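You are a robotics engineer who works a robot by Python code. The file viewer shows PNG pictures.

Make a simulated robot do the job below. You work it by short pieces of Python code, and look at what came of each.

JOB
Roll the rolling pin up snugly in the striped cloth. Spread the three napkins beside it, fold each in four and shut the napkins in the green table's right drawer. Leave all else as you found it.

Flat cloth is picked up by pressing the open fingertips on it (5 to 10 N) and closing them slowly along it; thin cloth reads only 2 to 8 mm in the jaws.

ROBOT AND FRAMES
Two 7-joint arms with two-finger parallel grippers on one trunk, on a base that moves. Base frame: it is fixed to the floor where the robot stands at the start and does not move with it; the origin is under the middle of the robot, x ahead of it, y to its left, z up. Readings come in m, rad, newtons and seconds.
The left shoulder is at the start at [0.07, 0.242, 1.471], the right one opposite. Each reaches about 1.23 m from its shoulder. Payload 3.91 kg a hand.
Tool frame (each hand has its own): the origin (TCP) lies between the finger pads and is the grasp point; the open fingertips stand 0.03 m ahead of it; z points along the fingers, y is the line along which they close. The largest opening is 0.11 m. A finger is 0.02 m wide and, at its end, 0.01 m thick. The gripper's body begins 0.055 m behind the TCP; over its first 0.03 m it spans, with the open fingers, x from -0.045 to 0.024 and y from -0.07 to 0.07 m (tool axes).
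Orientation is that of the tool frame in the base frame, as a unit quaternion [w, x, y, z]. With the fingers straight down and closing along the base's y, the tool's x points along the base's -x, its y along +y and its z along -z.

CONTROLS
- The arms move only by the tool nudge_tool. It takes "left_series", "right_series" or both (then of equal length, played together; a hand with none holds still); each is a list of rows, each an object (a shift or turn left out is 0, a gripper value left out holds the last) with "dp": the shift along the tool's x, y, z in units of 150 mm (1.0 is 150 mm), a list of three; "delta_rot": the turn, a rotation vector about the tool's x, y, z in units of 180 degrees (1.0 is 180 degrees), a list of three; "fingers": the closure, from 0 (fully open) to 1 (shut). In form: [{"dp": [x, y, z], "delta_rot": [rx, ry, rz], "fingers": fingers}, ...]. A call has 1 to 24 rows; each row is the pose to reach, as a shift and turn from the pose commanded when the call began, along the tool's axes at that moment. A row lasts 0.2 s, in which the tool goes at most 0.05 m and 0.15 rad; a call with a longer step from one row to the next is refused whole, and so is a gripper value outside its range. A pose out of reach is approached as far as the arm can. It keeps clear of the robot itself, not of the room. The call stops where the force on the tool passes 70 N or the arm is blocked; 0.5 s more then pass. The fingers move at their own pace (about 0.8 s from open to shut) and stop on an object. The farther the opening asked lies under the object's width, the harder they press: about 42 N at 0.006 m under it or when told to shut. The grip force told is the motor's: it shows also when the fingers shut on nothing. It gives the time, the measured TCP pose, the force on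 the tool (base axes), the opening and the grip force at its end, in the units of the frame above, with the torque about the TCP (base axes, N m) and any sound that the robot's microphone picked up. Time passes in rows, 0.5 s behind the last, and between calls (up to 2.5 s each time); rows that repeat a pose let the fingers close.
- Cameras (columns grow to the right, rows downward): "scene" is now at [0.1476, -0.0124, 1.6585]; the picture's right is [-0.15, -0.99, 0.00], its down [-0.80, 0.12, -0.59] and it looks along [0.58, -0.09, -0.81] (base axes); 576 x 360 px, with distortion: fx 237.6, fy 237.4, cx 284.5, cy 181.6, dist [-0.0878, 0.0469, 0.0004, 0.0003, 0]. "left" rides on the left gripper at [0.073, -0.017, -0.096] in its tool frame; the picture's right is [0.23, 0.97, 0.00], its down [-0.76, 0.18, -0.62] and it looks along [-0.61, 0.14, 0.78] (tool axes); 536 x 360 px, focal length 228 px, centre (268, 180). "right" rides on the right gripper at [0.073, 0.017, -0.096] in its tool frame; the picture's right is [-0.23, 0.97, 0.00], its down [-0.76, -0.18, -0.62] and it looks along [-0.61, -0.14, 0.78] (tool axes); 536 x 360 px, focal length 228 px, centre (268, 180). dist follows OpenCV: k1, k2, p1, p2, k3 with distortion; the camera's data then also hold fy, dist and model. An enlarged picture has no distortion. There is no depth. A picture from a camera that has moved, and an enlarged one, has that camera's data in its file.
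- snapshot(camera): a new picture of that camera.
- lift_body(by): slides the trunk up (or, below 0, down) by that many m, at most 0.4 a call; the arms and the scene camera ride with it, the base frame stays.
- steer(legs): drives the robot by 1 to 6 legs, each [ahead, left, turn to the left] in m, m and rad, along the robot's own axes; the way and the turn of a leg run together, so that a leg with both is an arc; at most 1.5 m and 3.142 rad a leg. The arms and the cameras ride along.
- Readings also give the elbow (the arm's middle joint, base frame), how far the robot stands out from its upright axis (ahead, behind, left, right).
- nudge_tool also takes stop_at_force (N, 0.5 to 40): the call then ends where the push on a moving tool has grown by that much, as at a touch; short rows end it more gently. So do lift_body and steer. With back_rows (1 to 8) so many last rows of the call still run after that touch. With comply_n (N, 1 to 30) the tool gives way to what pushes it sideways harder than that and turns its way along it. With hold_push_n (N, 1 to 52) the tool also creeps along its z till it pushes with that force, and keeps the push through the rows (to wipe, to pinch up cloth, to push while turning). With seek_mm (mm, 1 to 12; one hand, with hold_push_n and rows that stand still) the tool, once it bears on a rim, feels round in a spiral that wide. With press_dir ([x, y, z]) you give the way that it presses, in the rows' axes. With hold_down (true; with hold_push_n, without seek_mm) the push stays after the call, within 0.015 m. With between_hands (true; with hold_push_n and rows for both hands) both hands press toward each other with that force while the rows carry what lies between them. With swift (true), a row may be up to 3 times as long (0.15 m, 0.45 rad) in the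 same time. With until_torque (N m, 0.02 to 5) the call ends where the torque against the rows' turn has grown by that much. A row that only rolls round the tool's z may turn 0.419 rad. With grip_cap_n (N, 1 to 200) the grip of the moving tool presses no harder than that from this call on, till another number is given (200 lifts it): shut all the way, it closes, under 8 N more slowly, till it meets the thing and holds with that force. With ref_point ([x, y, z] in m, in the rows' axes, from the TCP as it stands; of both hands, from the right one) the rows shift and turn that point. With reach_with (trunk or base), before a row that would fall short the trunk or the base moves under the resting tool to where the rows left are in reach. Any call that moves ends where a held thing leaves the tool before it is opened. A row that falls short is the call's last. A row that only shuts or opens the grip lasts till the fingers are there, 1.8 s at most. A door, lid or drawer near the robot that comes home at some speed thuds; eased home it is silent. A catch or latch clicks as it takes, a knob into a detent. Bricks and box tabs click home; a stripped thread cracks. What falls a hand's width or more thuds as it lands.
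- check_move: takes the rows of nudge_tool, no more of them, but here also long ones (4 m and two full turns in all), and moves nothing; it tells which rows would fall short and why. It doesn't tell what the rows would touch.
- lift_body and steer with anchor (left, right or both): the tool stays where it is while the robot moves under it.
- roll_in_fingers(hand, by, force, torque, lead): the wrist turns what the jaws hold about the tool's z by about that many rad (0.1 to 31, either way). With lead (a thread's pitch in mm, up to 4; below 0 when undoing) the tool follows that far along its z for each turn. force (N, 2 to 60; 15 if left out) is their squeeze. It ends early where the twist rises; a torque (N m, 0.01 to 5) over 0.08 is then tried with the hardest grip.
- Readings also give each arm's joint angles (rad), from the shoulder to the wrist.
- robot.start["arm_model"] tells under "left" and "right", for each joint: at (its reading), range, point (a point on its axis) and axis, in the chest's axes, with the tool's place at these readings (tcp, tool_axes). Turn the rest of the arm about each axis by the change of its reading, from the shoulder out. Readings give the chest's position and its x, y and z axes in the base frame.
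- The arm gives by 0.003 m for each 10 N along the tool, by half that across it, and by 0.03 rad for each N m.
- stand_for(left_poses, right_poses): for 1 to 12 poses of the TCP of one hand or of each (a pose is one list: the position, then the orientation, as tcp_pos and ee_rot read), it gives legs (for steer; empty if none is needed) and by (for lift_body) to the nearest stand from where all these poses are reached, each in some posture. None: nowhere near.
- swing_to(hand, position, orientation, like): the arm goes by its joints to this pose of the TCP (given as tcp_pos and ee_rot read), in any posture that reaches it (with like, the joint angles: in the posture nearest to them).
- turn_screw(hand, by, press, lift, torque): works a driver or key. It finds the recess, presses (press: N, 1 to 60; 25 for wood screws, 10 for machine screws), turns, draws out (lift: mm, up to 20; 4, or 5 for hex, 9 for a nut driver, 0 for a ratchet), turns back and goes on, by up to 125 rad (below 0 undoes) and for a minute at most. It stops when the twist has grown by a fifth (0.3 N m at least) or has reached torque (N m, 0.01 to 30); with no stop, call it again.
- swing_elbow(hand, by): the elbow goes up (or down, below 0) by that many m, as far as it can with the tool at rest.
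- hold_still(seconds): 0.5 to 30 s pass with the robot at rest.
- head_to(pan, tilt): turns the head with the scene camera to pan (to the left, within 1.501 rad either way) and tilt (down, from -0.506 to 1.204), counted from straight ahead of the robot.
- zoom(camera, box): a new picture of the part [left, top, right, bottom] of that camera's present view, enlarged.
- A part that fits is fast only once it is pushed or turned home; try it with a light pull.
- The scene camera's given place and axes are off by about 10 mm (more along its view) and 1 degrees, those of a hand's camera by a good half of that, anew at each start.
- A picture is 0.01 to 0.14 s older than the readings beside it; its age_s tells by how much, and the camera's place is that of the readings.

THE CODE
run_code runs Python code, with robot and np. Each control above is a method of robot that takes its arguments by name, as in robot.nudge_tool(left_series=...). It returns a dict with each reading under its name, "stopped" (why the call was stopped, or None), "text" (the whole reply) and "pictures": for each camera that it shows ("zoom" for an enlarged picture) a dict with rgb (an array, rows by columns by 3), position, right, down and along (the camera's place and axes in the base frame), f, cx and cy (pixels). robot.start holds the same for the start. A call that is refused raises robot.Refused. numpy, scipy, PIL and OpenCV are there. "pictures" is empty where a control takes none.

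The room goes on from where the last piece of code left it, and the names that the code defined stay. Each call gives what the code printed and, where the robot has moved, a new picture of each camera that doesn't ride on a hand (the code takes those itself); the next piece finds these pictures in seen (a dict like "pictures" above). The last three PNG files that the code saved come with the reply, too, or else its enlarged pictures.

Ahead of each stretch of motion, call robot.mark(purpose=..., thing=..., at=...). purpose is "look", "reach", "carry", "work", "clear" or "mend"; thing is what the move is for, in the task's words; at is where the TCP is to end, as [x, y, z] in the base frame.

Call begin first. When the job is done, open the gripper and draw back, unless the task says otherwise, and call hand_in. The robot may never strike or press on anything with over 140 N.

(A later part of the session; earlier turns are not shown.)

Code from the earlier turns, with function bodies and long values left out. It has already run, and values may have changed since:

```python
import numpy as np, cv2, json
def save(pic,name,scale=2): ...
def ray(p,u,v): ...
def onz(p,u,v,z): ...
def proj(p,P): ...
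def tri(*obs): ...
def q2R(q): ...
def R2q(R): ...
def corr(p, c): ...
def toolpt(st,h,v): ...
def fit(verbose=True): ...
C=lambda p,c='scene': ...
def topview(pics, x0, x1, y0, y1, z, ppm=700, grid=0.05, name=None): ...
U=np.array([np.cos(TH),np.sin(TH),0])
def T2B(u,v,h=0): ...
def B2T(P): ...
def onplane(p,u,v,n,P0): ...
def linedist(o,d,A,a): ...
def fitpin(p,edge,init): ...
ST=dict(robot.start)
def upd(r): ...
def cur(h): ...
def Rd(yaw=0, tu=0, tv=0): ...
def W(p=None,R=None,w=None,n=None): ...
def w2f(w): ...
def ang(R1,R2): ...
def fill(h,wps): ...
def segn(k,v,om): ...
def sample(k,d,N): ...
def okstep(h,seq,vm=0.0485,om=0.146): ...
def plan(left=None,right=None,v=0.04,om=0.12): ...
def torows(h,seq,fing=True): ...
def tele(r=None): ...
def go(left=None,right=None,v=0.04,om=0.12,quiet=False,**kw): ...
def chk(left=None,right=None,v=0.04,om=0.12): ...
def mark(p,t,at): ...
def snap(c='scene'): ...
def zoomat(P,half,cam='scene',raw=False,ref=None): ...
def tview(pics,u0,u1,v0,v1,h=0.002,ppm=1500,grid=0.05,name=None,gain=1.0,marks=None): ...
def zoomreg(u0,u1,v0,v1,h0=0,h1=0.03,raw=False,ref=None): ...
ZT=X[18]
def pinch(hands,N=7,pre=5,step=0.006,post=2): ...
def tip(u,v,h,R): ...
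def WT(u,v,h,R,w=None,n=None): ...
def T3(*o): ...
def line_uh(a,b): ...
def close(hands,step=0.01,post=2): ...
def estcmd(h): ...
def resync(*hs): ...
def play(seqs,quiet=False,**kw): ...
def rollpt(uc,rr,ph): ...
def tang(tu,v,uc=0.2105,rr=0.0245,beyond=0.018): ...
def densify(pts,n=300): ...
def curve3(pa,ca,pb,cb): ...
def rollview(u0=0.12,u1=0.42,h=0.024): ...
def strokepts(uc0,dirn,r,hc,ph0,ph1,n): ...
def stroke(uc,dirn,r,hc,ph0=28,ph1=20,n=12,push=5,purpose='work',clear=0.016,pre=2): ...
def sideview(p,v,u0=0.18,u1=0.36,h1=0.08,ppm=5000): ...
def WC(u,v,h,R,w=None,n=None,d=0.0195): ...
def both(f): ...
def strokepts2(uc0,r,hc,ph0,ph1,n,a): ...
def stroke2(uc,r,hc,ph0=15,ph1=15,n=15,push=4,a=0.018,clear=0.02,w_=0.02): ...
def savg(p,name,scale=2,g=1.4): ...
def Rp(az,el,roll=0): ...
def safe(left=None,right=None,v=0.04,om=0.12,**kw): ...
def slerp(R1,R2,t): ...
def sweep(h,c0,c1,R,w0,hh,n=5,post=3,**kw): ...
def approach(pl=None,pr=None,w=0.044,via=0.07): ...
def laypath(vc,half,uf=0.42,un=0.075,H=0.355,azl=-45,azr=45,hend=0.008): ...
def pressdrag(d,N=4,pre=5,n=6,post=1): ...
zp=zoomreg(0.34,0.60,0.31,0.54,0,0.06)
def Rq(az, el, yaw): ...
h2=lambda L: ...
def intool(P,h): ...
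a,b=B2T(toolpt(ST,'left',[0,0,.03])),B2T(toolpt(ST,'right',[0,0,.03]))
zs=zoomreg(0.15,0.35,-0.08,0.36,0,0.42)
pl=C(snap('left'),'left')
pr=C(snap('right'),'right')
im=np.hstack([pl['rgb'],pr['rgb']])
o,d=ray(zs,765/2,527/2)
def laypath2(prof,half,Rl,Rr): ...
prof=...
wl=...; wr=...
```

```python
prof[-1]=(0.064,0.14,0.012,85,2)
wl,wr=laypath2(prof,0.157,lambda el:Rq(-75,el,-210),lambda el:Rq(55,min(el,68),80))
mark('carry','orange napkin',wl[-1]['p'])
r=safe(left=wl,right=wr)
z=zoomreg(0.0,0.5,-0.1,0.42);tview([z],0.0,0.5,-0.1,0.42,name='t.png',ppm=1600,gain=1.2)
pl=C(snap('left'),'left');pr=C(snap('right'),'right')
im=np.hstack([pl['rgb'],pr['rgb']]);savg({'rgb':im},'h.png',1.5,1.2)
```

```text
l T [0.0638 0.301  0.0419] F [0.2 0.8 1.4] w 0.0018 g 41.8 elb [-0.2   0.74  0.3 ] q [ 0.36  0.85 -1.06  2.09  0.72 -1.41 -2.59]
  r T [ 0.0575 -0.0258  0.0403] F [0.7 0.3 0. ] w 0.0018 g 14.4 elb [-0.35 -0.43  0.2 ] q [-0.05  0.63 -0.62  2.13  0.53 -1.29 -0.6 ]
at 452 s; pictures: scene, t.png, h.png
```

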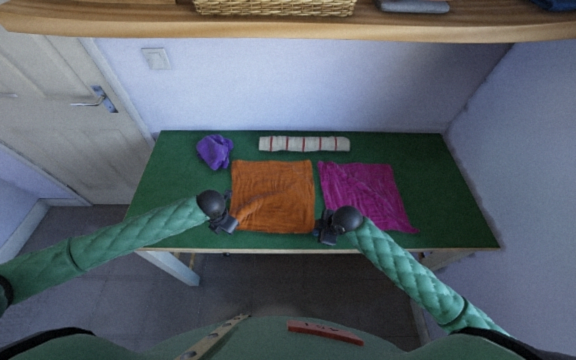

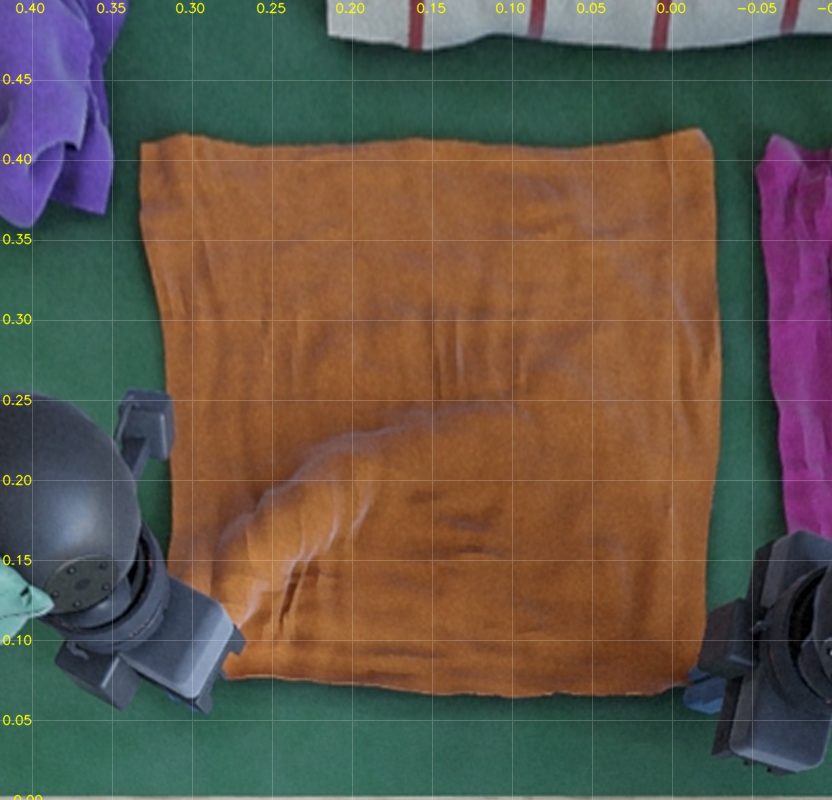

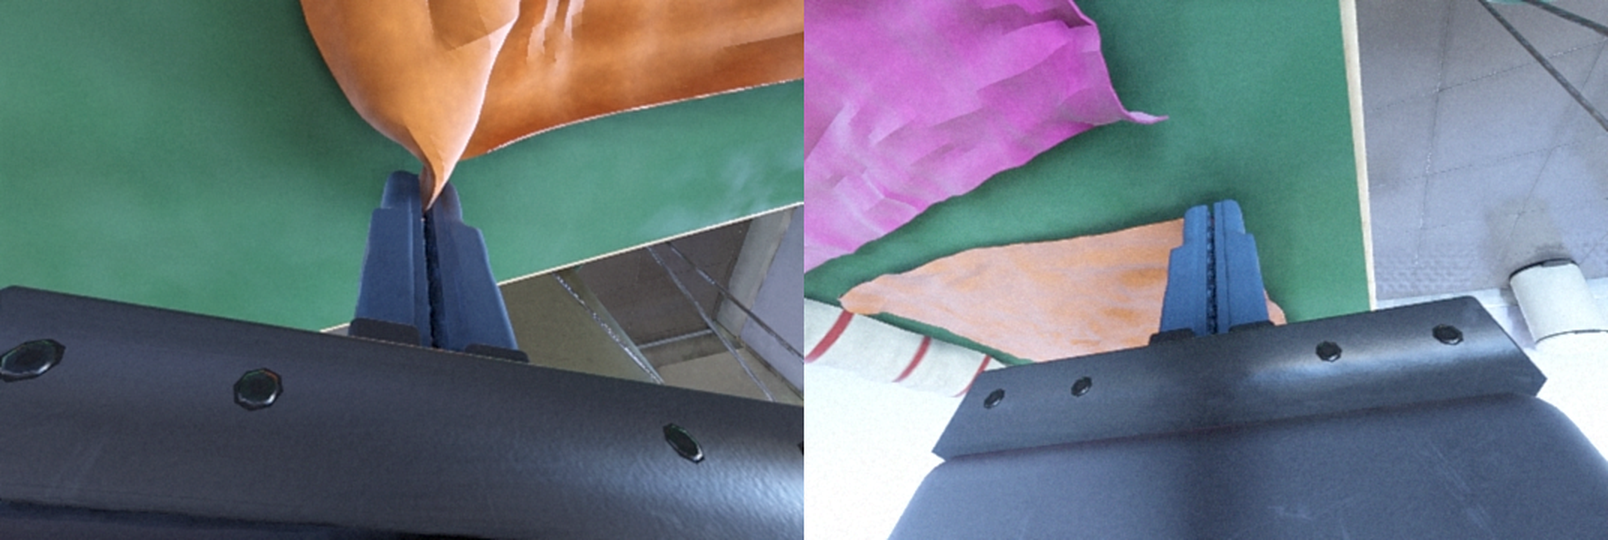

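```python
Rl=Rq(-75,85,-210);Rr=Rq(55,68,80)
wl=[WT(0.058,0.304,0.008,Rl,w=0.012,n=2),WT(0.053,0.308,0.010,Rl,w=0.035,n=2),WT(0.05,0.315,0.06,Rd(-195),w=0.044,n=3),WT(0.16,0.38,0.12,Rd(-120),n=8),WT(0.335,0.40,0.105,Rp(-30,75),n=10)]
wr=[WT(0.061,-0.019,0.012,Rr,w=0.012,n=2),WT(0.055,-0.022,0.017,Rr,w=0.03,n=2),WT(0.045,-0.03,0.06,Rr,w=0.044,n=3),WT(0.14,0.08,0.12,Rq(52,58,65),n=8),WT(0.25,0.22,0.10,Rp(48,50),n=10)]
chk(wl,wr)
mark('reach','purple napkin',tip(0.385,0.37,0.02,Rd(0)))
r=safe(left=wl,right=wr,om=0.145)
pl=C(snap('left'),'left');pr=C(snap('right'),'right')
savg(pl,'a.png',2,1.3);savg(pr,'b.png',2,1.3)
z=zoomreg(0.0,0.5,-0.1,0.42);tview([z],0.0,0.5,-0.1,0.42,name='t.png',ppm=1400,gain=1.2)
```

```text
33 rows; every row is in reach
  l T [0.3285 0.4029 0.1346] F [-0.1  0.7  1.5] w 0.0439 g 0.1 elb [-0.18  0.56  0.18] q [ 0.28  0.41 -0.25  1.77  0.53 -1.66 -0.19]
  r T [0.2379 0.2058 0.1222] F [ 0.2  0.3 -0.1] w 0.0436 g 0.1 elb [-0.24 -0.17  0.13] q [ 0.17  0.11 -0.6   1.87  0.32 -1.25 -0.19]
at 461 s; pictures: scene, a.png, b.png, t.png
```

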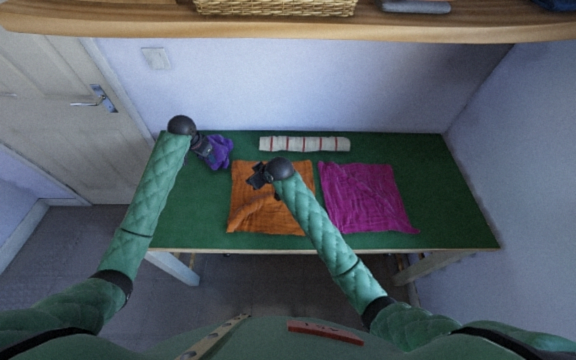

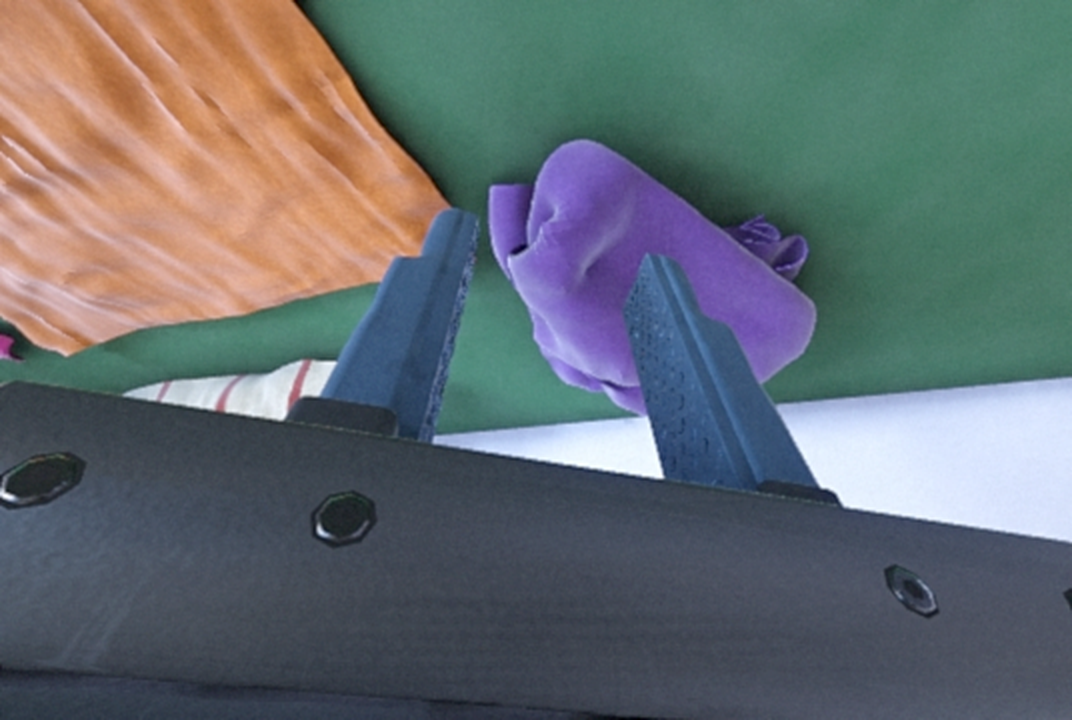

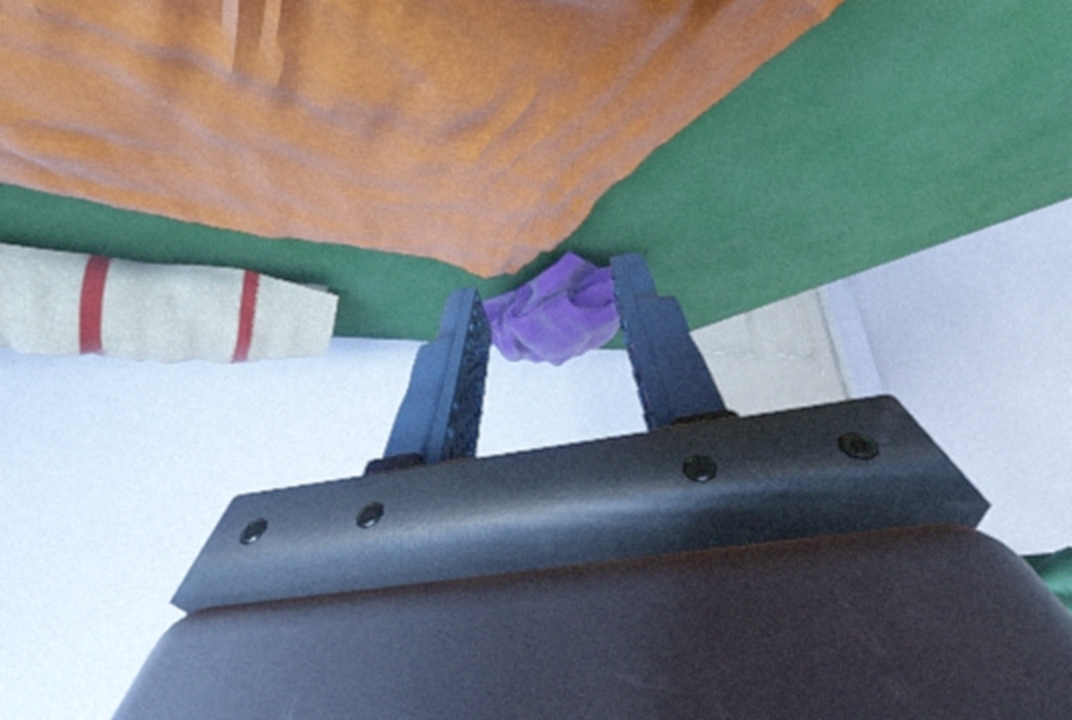

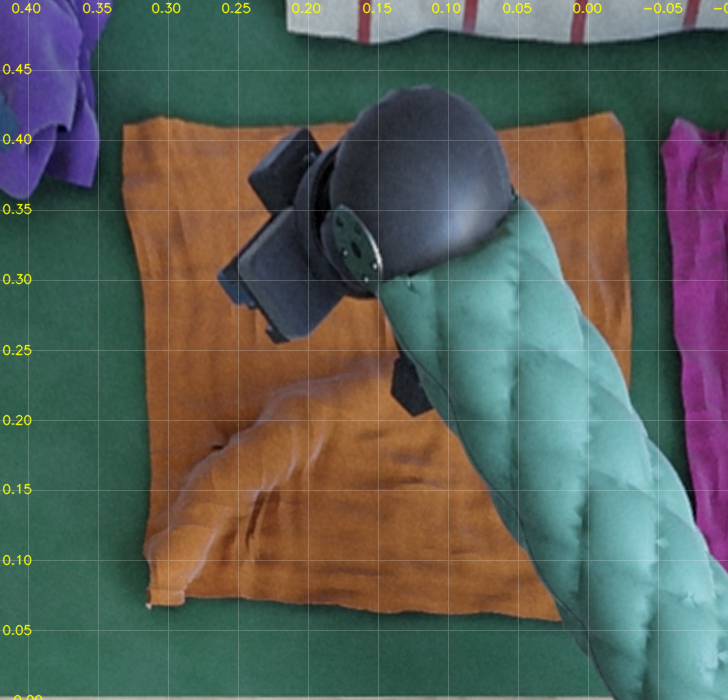

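```python
z1=C(robot.zoom(camera='right',box=[238,118,318,188])['pictures']['zoom'],'right');savg(z1,'a.png',2,1.0)
z2=C(robot.zoom(camera='left',box=[225,60,345,190])['pictures']['zoom'],'left');savg(z2,'b.png',2,1.1)
z3=C(robot.zoom(camera='left',box=[345,95,415,150])['pictures']['zoom'],'left');savg(z3,'c.png',2,1.3)
```

```text
at 461 s; pictures: a.png, b.png, c.png
```

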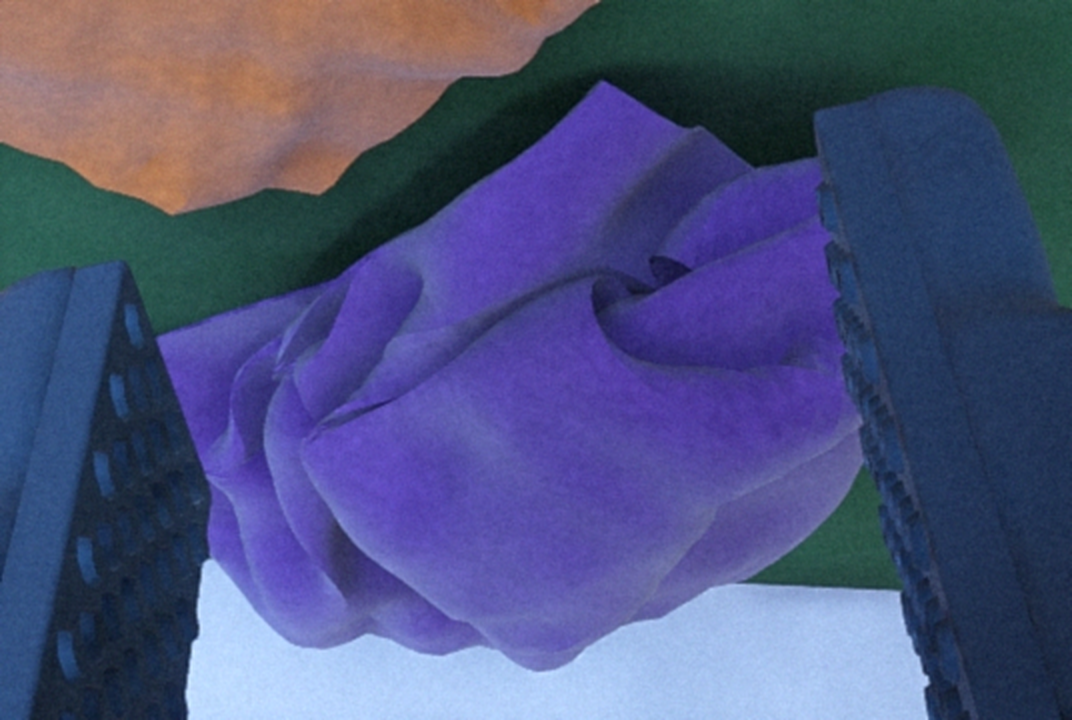

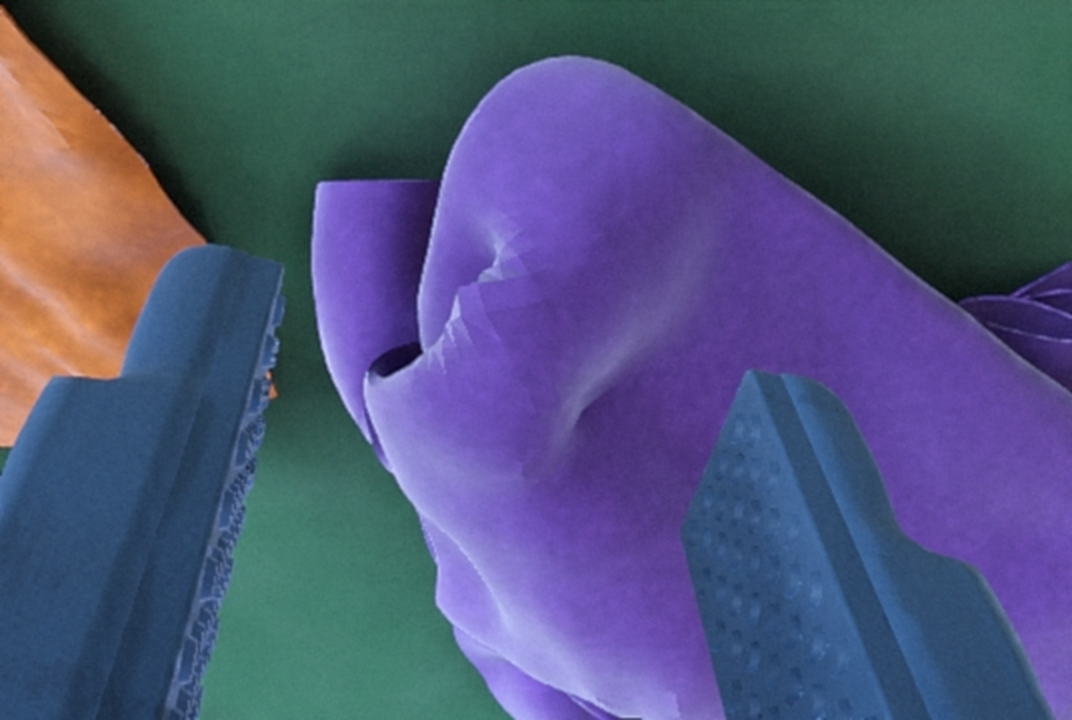

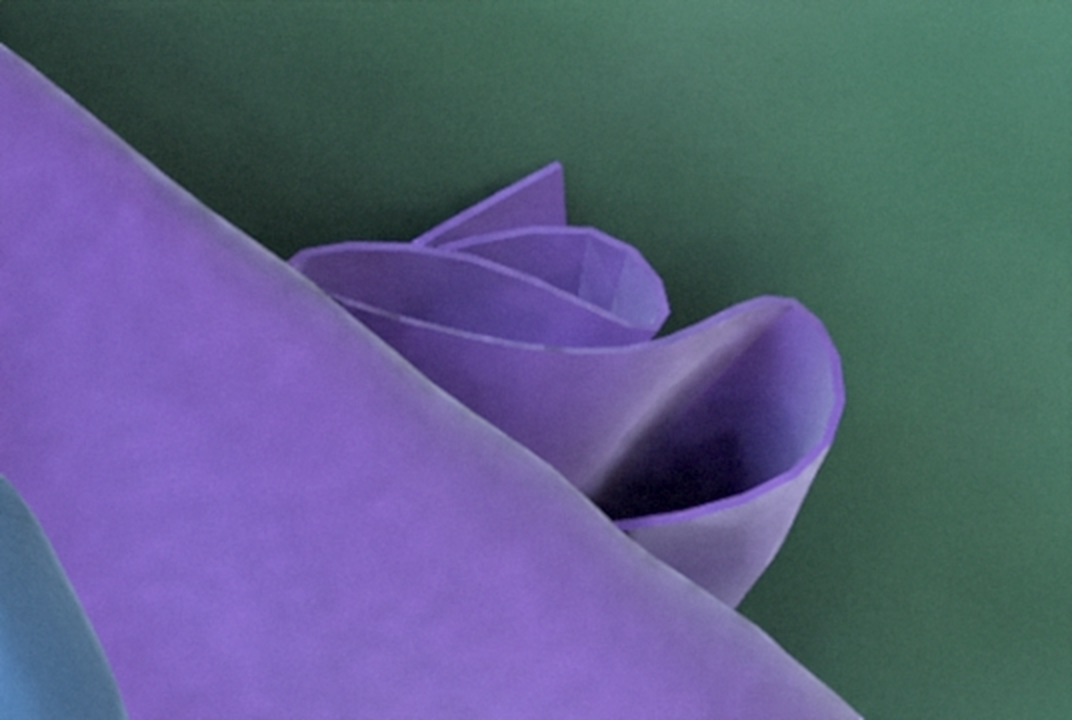

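```python
print('P1',T3((z1,603/2,80/2),(z2,318/2,182/2)),T3((zp,805/2,645/2),(z2,318/2,182/2)))
print('E1');curve3(z1,h2([(560,122),(510,163),(450,205),(400,238)]),z2,h2([(318,182),(312,250),(322,340),(350,405),(385,465)]))
print('E2');curve3(z2,h2([(360,181),(400,181),(438,181)]),z1,h2([(603,80),(650,108),(690,130),(705,127),(752,167)]))
print('P3',T3((z3,560/2,162/2),(zp,445/2,520/2)))
print('bulge',T3((z2,570/2,56/2),(zp,648/2,666/2)))
tview([z2],0.32,0.46,0.30,0.45,h=0.012,name='t.png',ppm=5000,grid=0.01,gain=1.2);
```

```text
P1 (array([0.3664, 0.3541, 0.0036]), [0.0012, 0.0012]) (array([0.3664, 0.354 , 0.0017]), [0.0002, 0.0002])
E1
[560. 122.] [array([0.374, 0.35 , 0.008])]
[510. 163.] [array([0.384, 0.348, 0.011])]
[450. 205.] [array([0.396, 0.346, 0.013])]
[400. 238.] [array([0.41 , 0.346, 0.013])]
E2
[360. 181.] [array([0.363, 0.364, 0.012]), array([0.362, 0.365, 0.013]), array([0.36 , 0.366, 0.014])]
[400. 181.] [array([0.365, 0.371, 0.01 ]), array([0.364, 0.371, 0.011]), array([0.361, 0.373, 0.016]), array([0.36 , 0.373, 0.018])]
[438. 181.] [array([0.368, 0.376, 0.008])]
P3 (array([0.4144, 0.4783, 0.005 ]), [0.0005, 0.0005])
bulge (array([0.3546, 0.4018, 0.0054]), [0.0005, 0.0005])
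at 461 s; pictures: t.png
```

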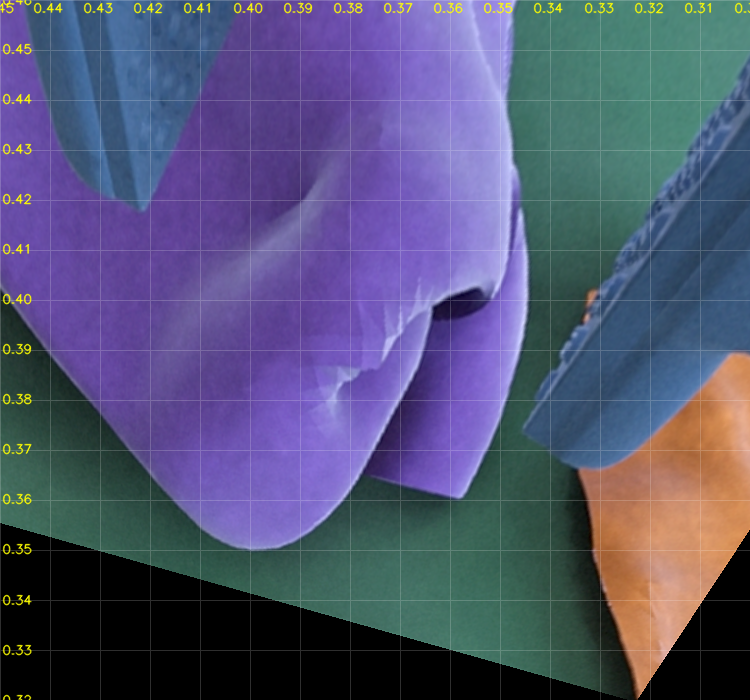

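```python
R=Rd(35)
wl=[WT(0.372,0.352,0.06,Rq(-30,87,25),w=0.038,n=7),WT(0.377,0.347,0.021,R,n=3),WT(0.379,0.366,0.015,R,n=3),WT(0.379,0.366,0.005,R,n=2)]
r=safe(left=wl)
pl=C(snap('left'),'left');savg(pl,'a.png',2,1.3)
z1=C(robot.zoom(camera='right',box=[228,108,328,188])['pictures']['zoom'],'right');savg(z1,'b.png',2,1.0)
```

```text
l T [0.3795 0.3649 0.0358] F [0.1 0.8 1.4] w 0.0378 g 0.1 elb [-0.12  0.41  0.17] q [ 0.38  0.11 -0.12  1.42  0.14 -1.77  0.71]
  r T [0.2375 0.2061 0.122 ] F [0.1 0.1 0.1] w 0.0436 g 0.0 elb [-0.24 -0.17  0.13] q [ 0.17  0.11 -0.6   1.87  0.32 -1.26 -0.18]
at 465 s; pictures: scene, a.png, b.png
```

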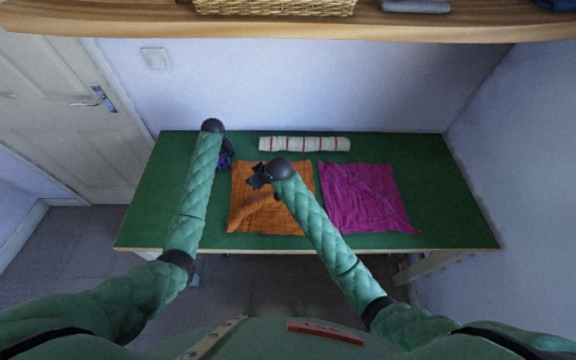

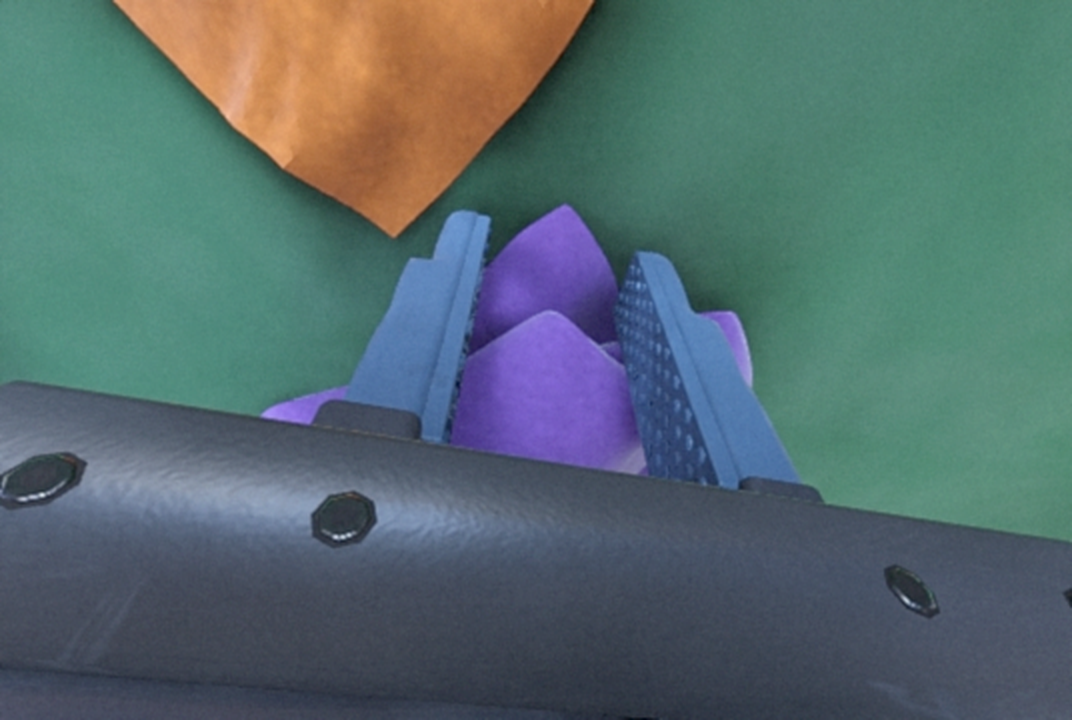

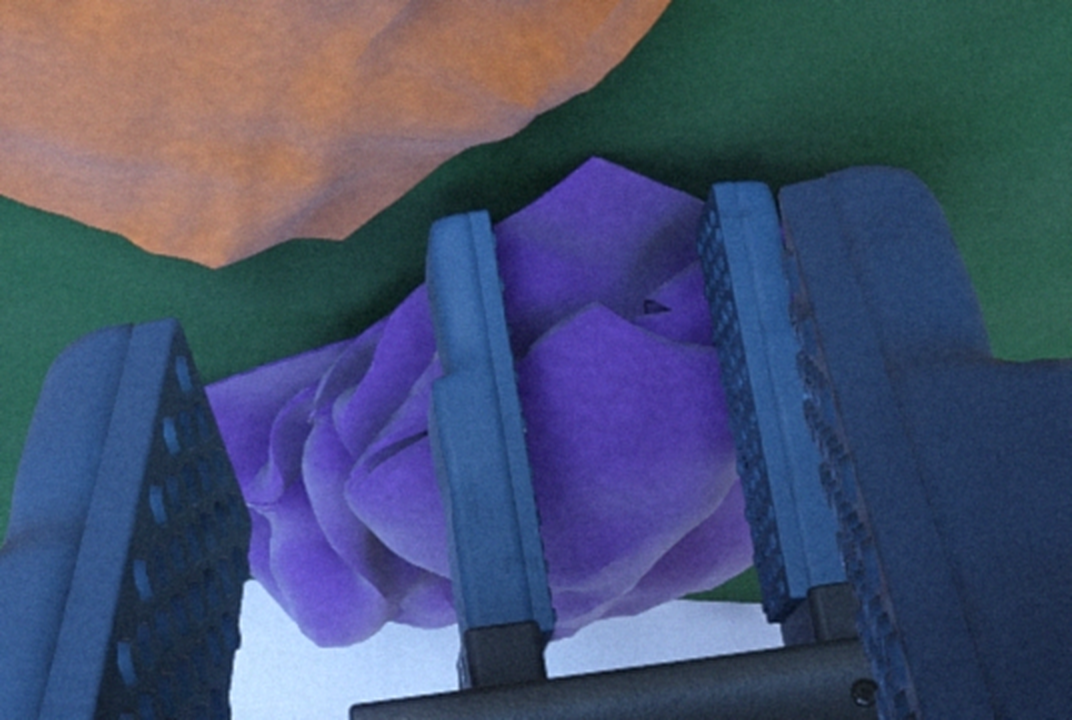

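```python
for a,b in(((548,310),(598,302)),((567,205),(595,157)),((600,345),(670,342))):
    X=T3((pl,a[0]/2,a[1]/2),(z1,b[0]/2,b[1]/2));print(X,intool(X[0],'left'))
```

```text
(array([0.3847, 0.3669, 0.0207]), [0.0004, 0.0004]) [-0.0053 -0.0014  0.0151]
(array([0.3677, 0.3551, 0.003 ]), [0.0003, 0.0003]) [ 0.0154 -0.0013  0.0328]
(array([0.3786, 0.3778, 0.0296]), [0.0012, 0.0012]) [-0.0066  0.0111  0.0062]
at 465 s; pictures: none, as the robot has not moved
```

```python
R=Rp(35,80)
r=safe(left=[WT(0.3765,0.3635,0.014,Rp(35,85),w=0.036,n=2),WT(0.3748,0.3605,0.006,R,n=2)],quiet=True)
r=pinch(['left'],N=6,pre=4)
pl=C(snap('left'),'left');savg(pl,'a.png',2,1.3)
z1=C(robot.zoom(camera='right',box=[228,108,328,188])['pictures']['zoom'],'right');savg(z1,'b.png',2,1.0)
```

```text
l T [0.3714 0.3586 0.0318] F [-0.3  1.6  5.7] w 0.0022 g 42.3 elb [-0.15  0.41  0.15] q [ 0.32  0.12 -0.17  1.49  0.04 -1.66  0.75]
  r T [0.2374 0.206  0.1221] F [0.3 0.3 0.1] w 0.0436 g 0.0 elb [-0.24 -0.17  0.13] q [ 0.17  0.11 -0.6   1.87  0.32 -1.25 -0.19]
at 469 s; pictures: scene, a.png, b.png
```

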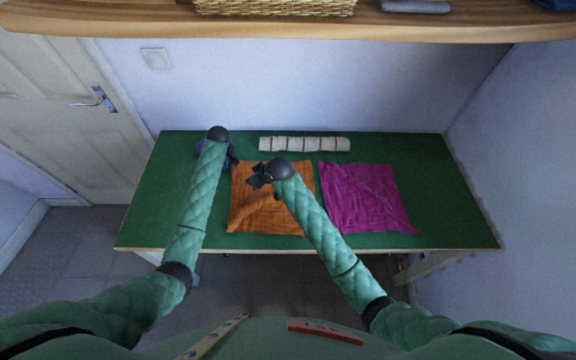

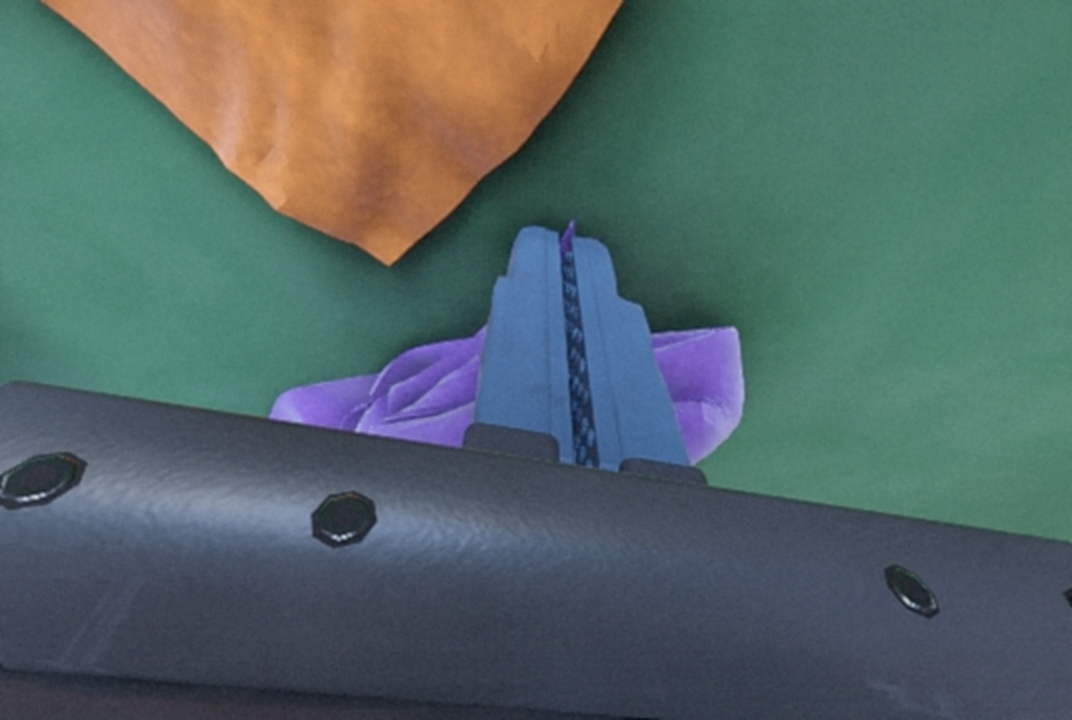

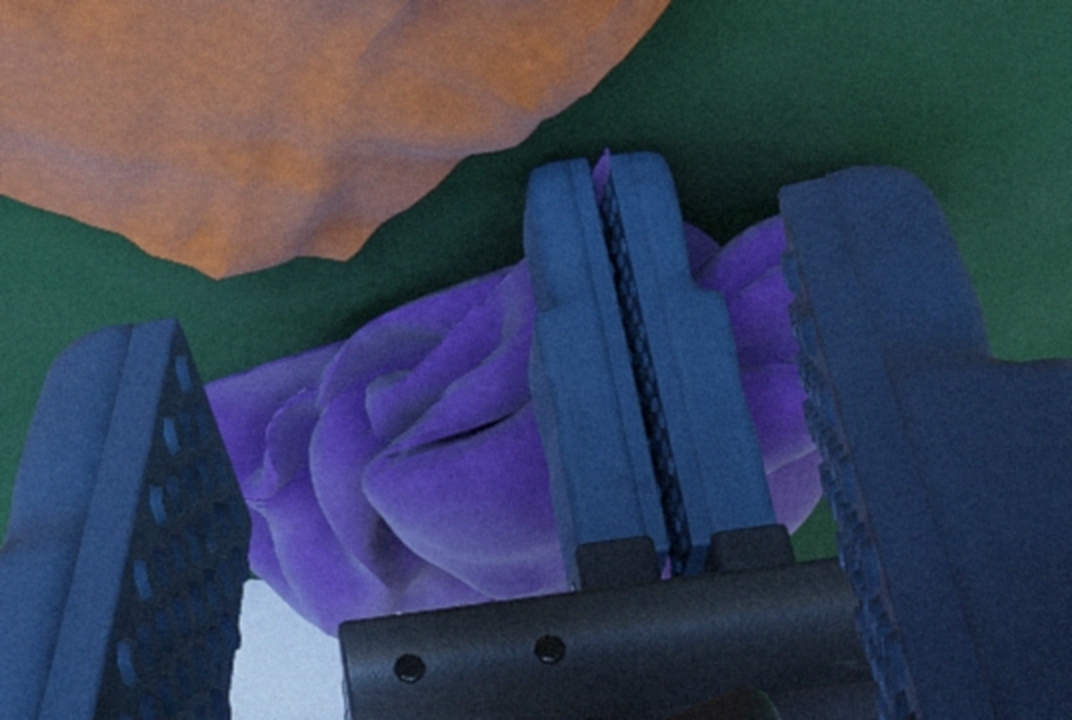

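```python
wl=[WT(0.368,0.368,0.045,Rq(35,84,38),n=2.5),WT(0.32,0.44,0.19,Rq(-80,75,52),n=5),WT(0.23,0.46,0.36,Rq(-88,52,68),n=5),WT(0.17,0.45,0.50,Rq(-95,35,80),n=5)]
chk(wl)
mark('carry','purple napkin',wl[-1]['p'])
r=safe(left=wl);print(ST['stands out'])
pl=C(snap('left'),'left');pr=C(snap('right'),'right')
im=np.hstack([pl['rgb'],pr['rgb']]);savg({'rgb':im},'h.png',1.5,1.2)
zs=zoomreg(0.12,0.24,0.37,0.53,0,0.51);savg(zs,'z.png',2,1.4)
```

```text
18 rows; every row is in reach
  l T [0.171  0.4743 0.5178] F [-0.2  0.6  1.5] w 0.0022 g 42.0 elb [-0.21  0.78  0.35] q [ 0.35  0.91  0.02  2.07  2.01 -1.66  2.19]
  r T [0.2372 0.2062 0.122 ] F [0.4 0.  0.1] w 0.0436 g 0.1 elb [-0.24 -0.17  0.12] q [ 0.17  0.11 -0.59  1.87  0.33 -1.25 -0.19]
[0.7, 0.27, 0.77, 0.36]
at 473 s; pictures: scene, h.png, z.png
```

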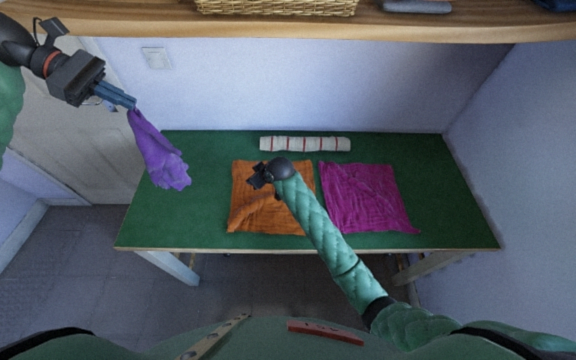

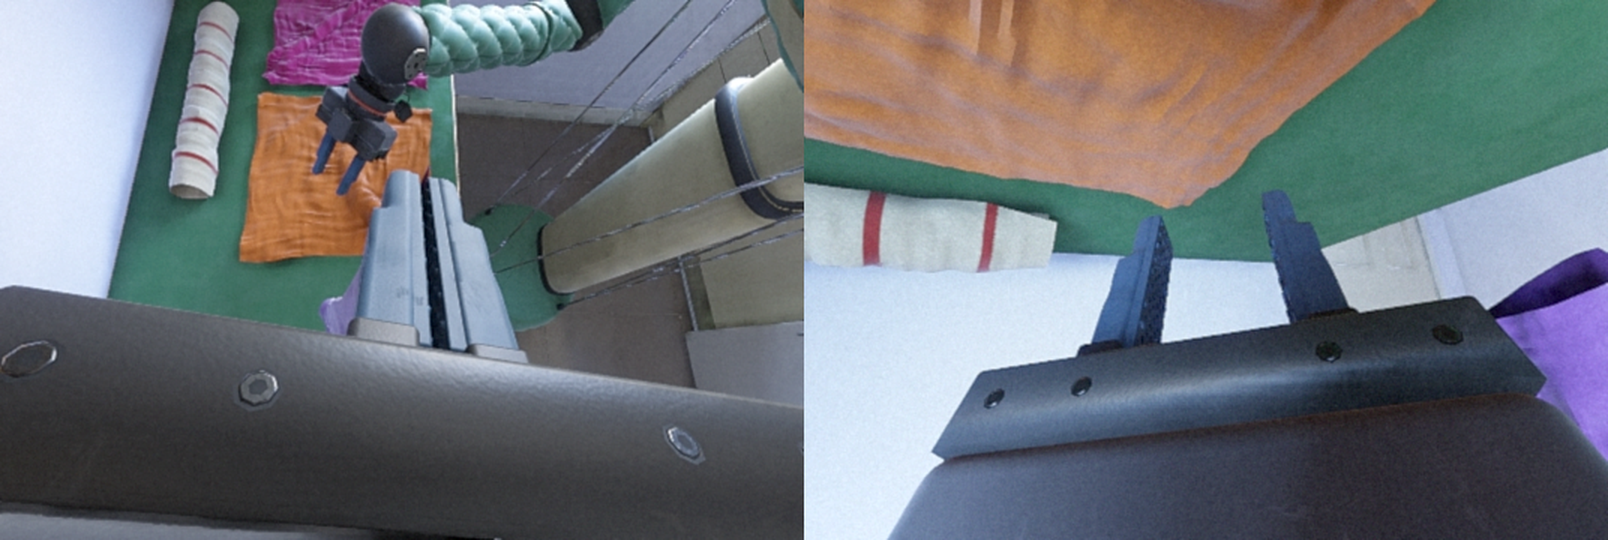

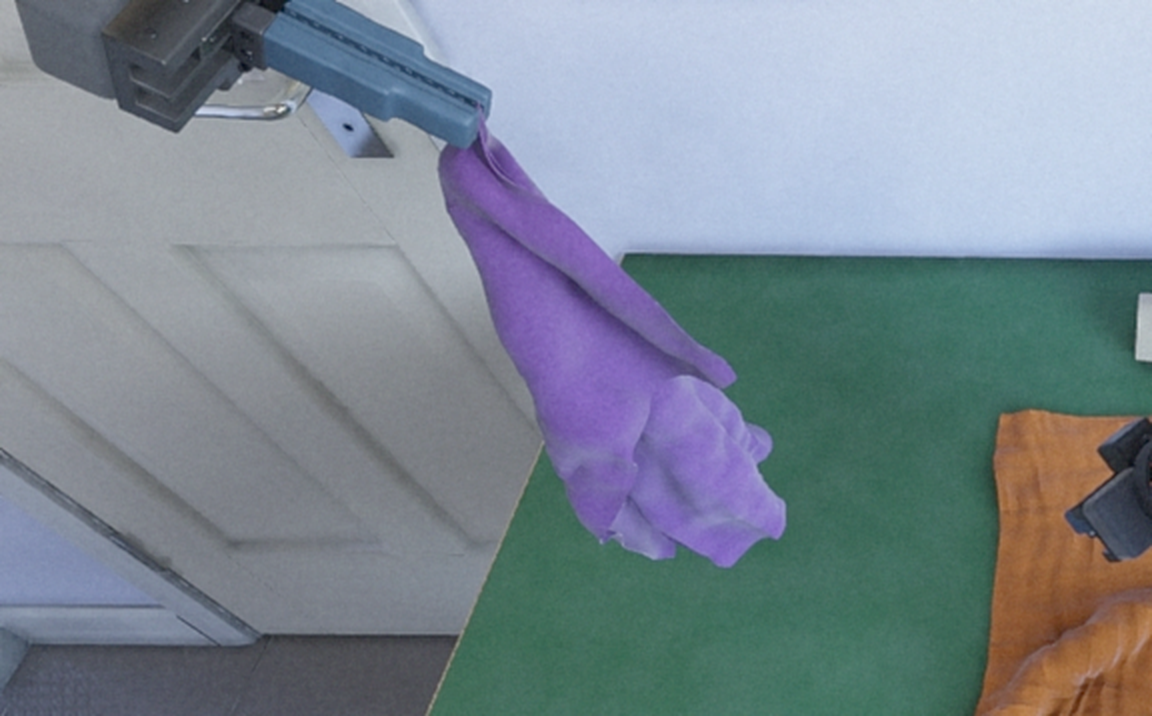

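```python
wr=[WT(0.215,0.235,0.16,Rp(65,32),w=0.044,n=4),WT(0.175,0.26,0.22,Rp(82,15),n=5)]
mark('reach','purple napkin',tip(0.17,0.42,0.2,Rp(82,15)))
r=safe(right=wr)
pr=C(snap('right'),'right');savg(pr,'b.png',2,1.2)
zs=C(robot.zoom(camera='scene',box=[135,135,205,198])['pictures']['zoom']);savg(zs,'z.png',2,1.2)
```

```text
l T [0.1712 0.4742 0.5172] F [-0.3  0.8  1.7] w 0.0022 g 42.2 elb [-0.21  0.78  0.35] q [ 0.34  0.91  0.02  2.07  2.01 -1.66  2.19]
  r T [0.171  0.2316 0.2275] F [ 0.5  0.2 -0.4] w 0.0436 g 0.0 elb [-0.23 -0.26  0.14] q [ 0.18  0.28 -0.62  1.96  1.26 -0.93 -0.88]
at 476 s; pictures: scene, b.png, z.png
```

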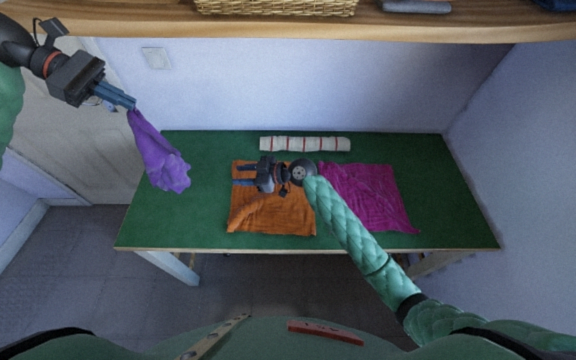

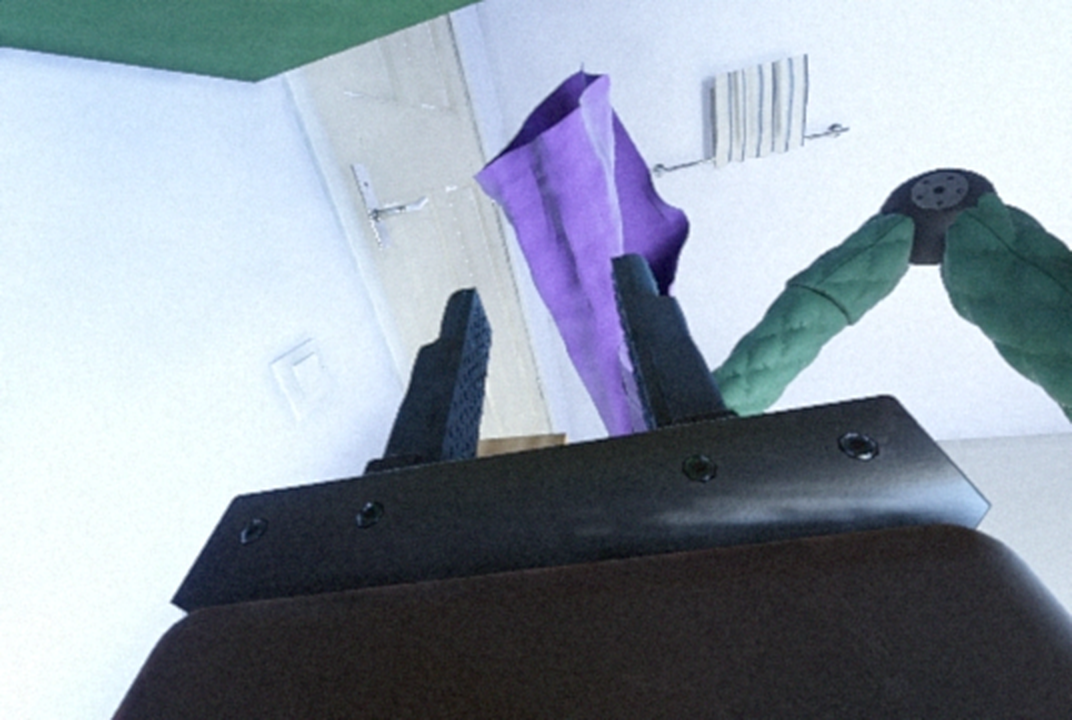

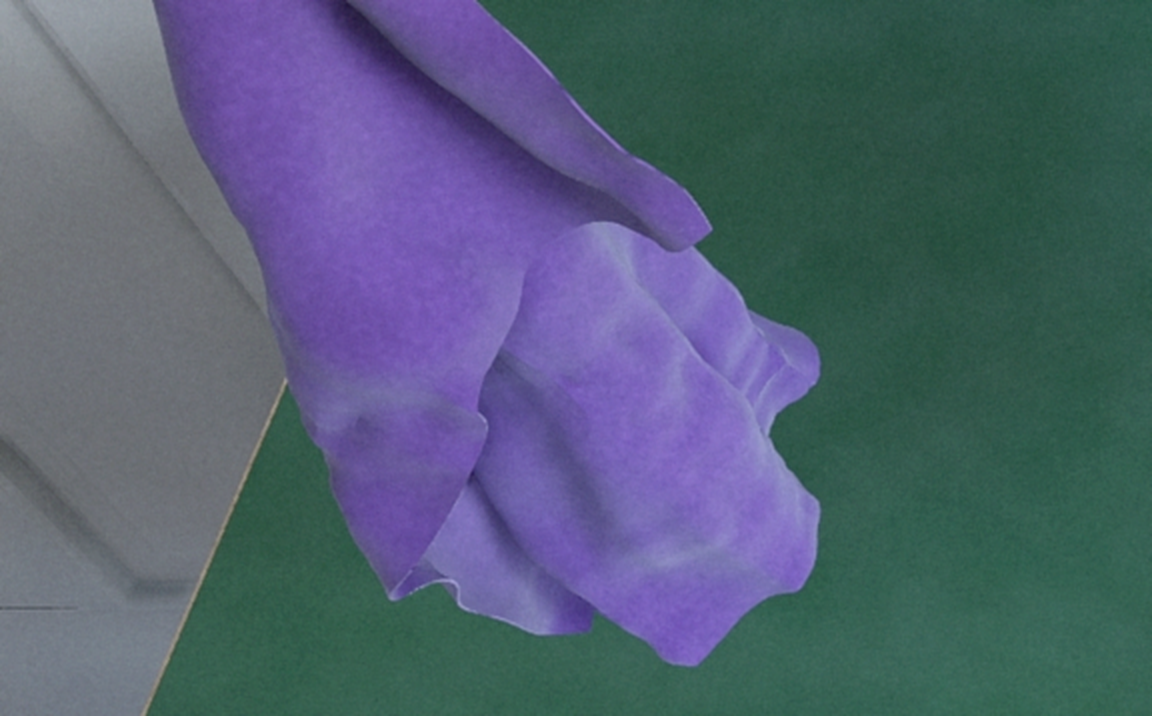

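```python
z1=C(robot.zoom(camera='right',box=[215,20,375,190])['pictures']['zoom'],'right');savg(z1,'a.png',2,1.2)
zs0=C(robot.zoom(camera='scene',box=[115,95,205,198])['pictures']['zoom']);savg(zs0,'z.png',2,1.4)
def epi(pa,q,pb,hs=np.arange(0.0,0.4,0.04)):
    o,d=ray(pa,q[0]/2,q[1]/2)
    for h in hs:
        P=o+d*(ZT+h-o[2])/d[2];print('  ',np.round(B2T(P),3),np.round(proj(pb,P)[0]*2))
for q in[(395,598),(487,420),(712,230),(695,665),(820,365),(815,540)]:
    print(q);epi(zs,q,z1,np.arange(0.04,0.33,0.04))
```

```text
(395, 598)
   [0.237 0.628 0.04 ] [369. -86.]
   [0.212 0.602 0.08 ] [433.  -9.]
   [0.187 0.576 0.12 ] [503.  74.]
   [0.161 0.551 0.16 ] [577. 163.]
   [0.136 0.525 0.2  ] [657. 259.]
   [0.11  0.499 0.24 ] [744. 362.]
   [0.085 0.473 0.28 ] [838. 474.]
   [0.06  0.448 0.32 ] [939. 595.]
(487, 420)
   [0.317 0.618 0.04 ] [198. -31.]
   [0.288 0.593 0.08 ] [264.  43.]
   [0.258 0.568 0.12 ] [334. 122.]
   [0.229 0.542 0.16 ] [410. 207.]
   [0.2   0.517 0.2  ] [491. 299.]
   [0.17  0.492 0.24 ] [579. 399.]
   [0.141 0.467 0.28 ] [675. 506.]
   [0.111 0.441 0.32 ] [779. 624.]
(712, 230)
   [0.411 0.557 0.04 ] [-58.  11.]
   [0.377 0.535 0.08 ] [16. 90.]
   [0.343 0.513 0.12 ] [ 96. 173.]
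   [0.309 0.491 0.16 ] [182. 263.]
   [0.275 0.468 0.2  ] [273. 359.]
   [0.241 0.446 0.24 ] [372. 463.]
   [0.207 0.424 0.28 ] [479. 575.]
   [0.173 0.402 0.32 ] [596. 697.]
(695, 665)
   [0.21  0.514 0.04 ] [ 360. -205.]
   [0.186 0.494 0.08 ] [447. -99.]
   [0.162 0.474 0.12 ] [538.  13.]
   [0.138 0.454 0.16 ] [635. 132.]
   [0.114 0.434 0.2  ] [738. 258.]
   [0.09  0.414 0.24 ] [848. 392.]
   [0.066 0.393 0.28 ] [965. 535.]
   [0.042 0.373 0.32 ] [1089.  687.]
(820, 365)
   [0.344 0.5   0.04 ] [ -7. -76.]
   [0.314 0.48  0.08 ] [81. 20.]
   [0.283 0.461 0.12 ] [175. 121.]
   [0.252 0.442 0.16 ] [275. 229.]
   [0.222 0.422 0.2  ] [381. 344.]
   [0.191 0.403 0.24 ] [494. 467.]
   [0.16  0.384 0.28 ] [616. 598.]
   [0.129 0.364 0.32 ] [746. 739.]
(815, 540)
   [0.264 0.484 0.04 ] [ 176. -176.]
   [0.237 0.465 0.08 ] [270. -66.]
   [0.21  0.446 0.12 ] [369.  49.]
   [0.184 0.428 0.16 ] [475. 171.]
   [0.157 0.409 0.2  ] [586. 300.]
   [0.13  0.391 0.24 ] [705. 437.]
   [0.104 0.372 0.28 ] [830. 583.]
   [0.077 0.354 0.32 ] [964. 738.]
at 476 s; pictures: a.png, z.png
```

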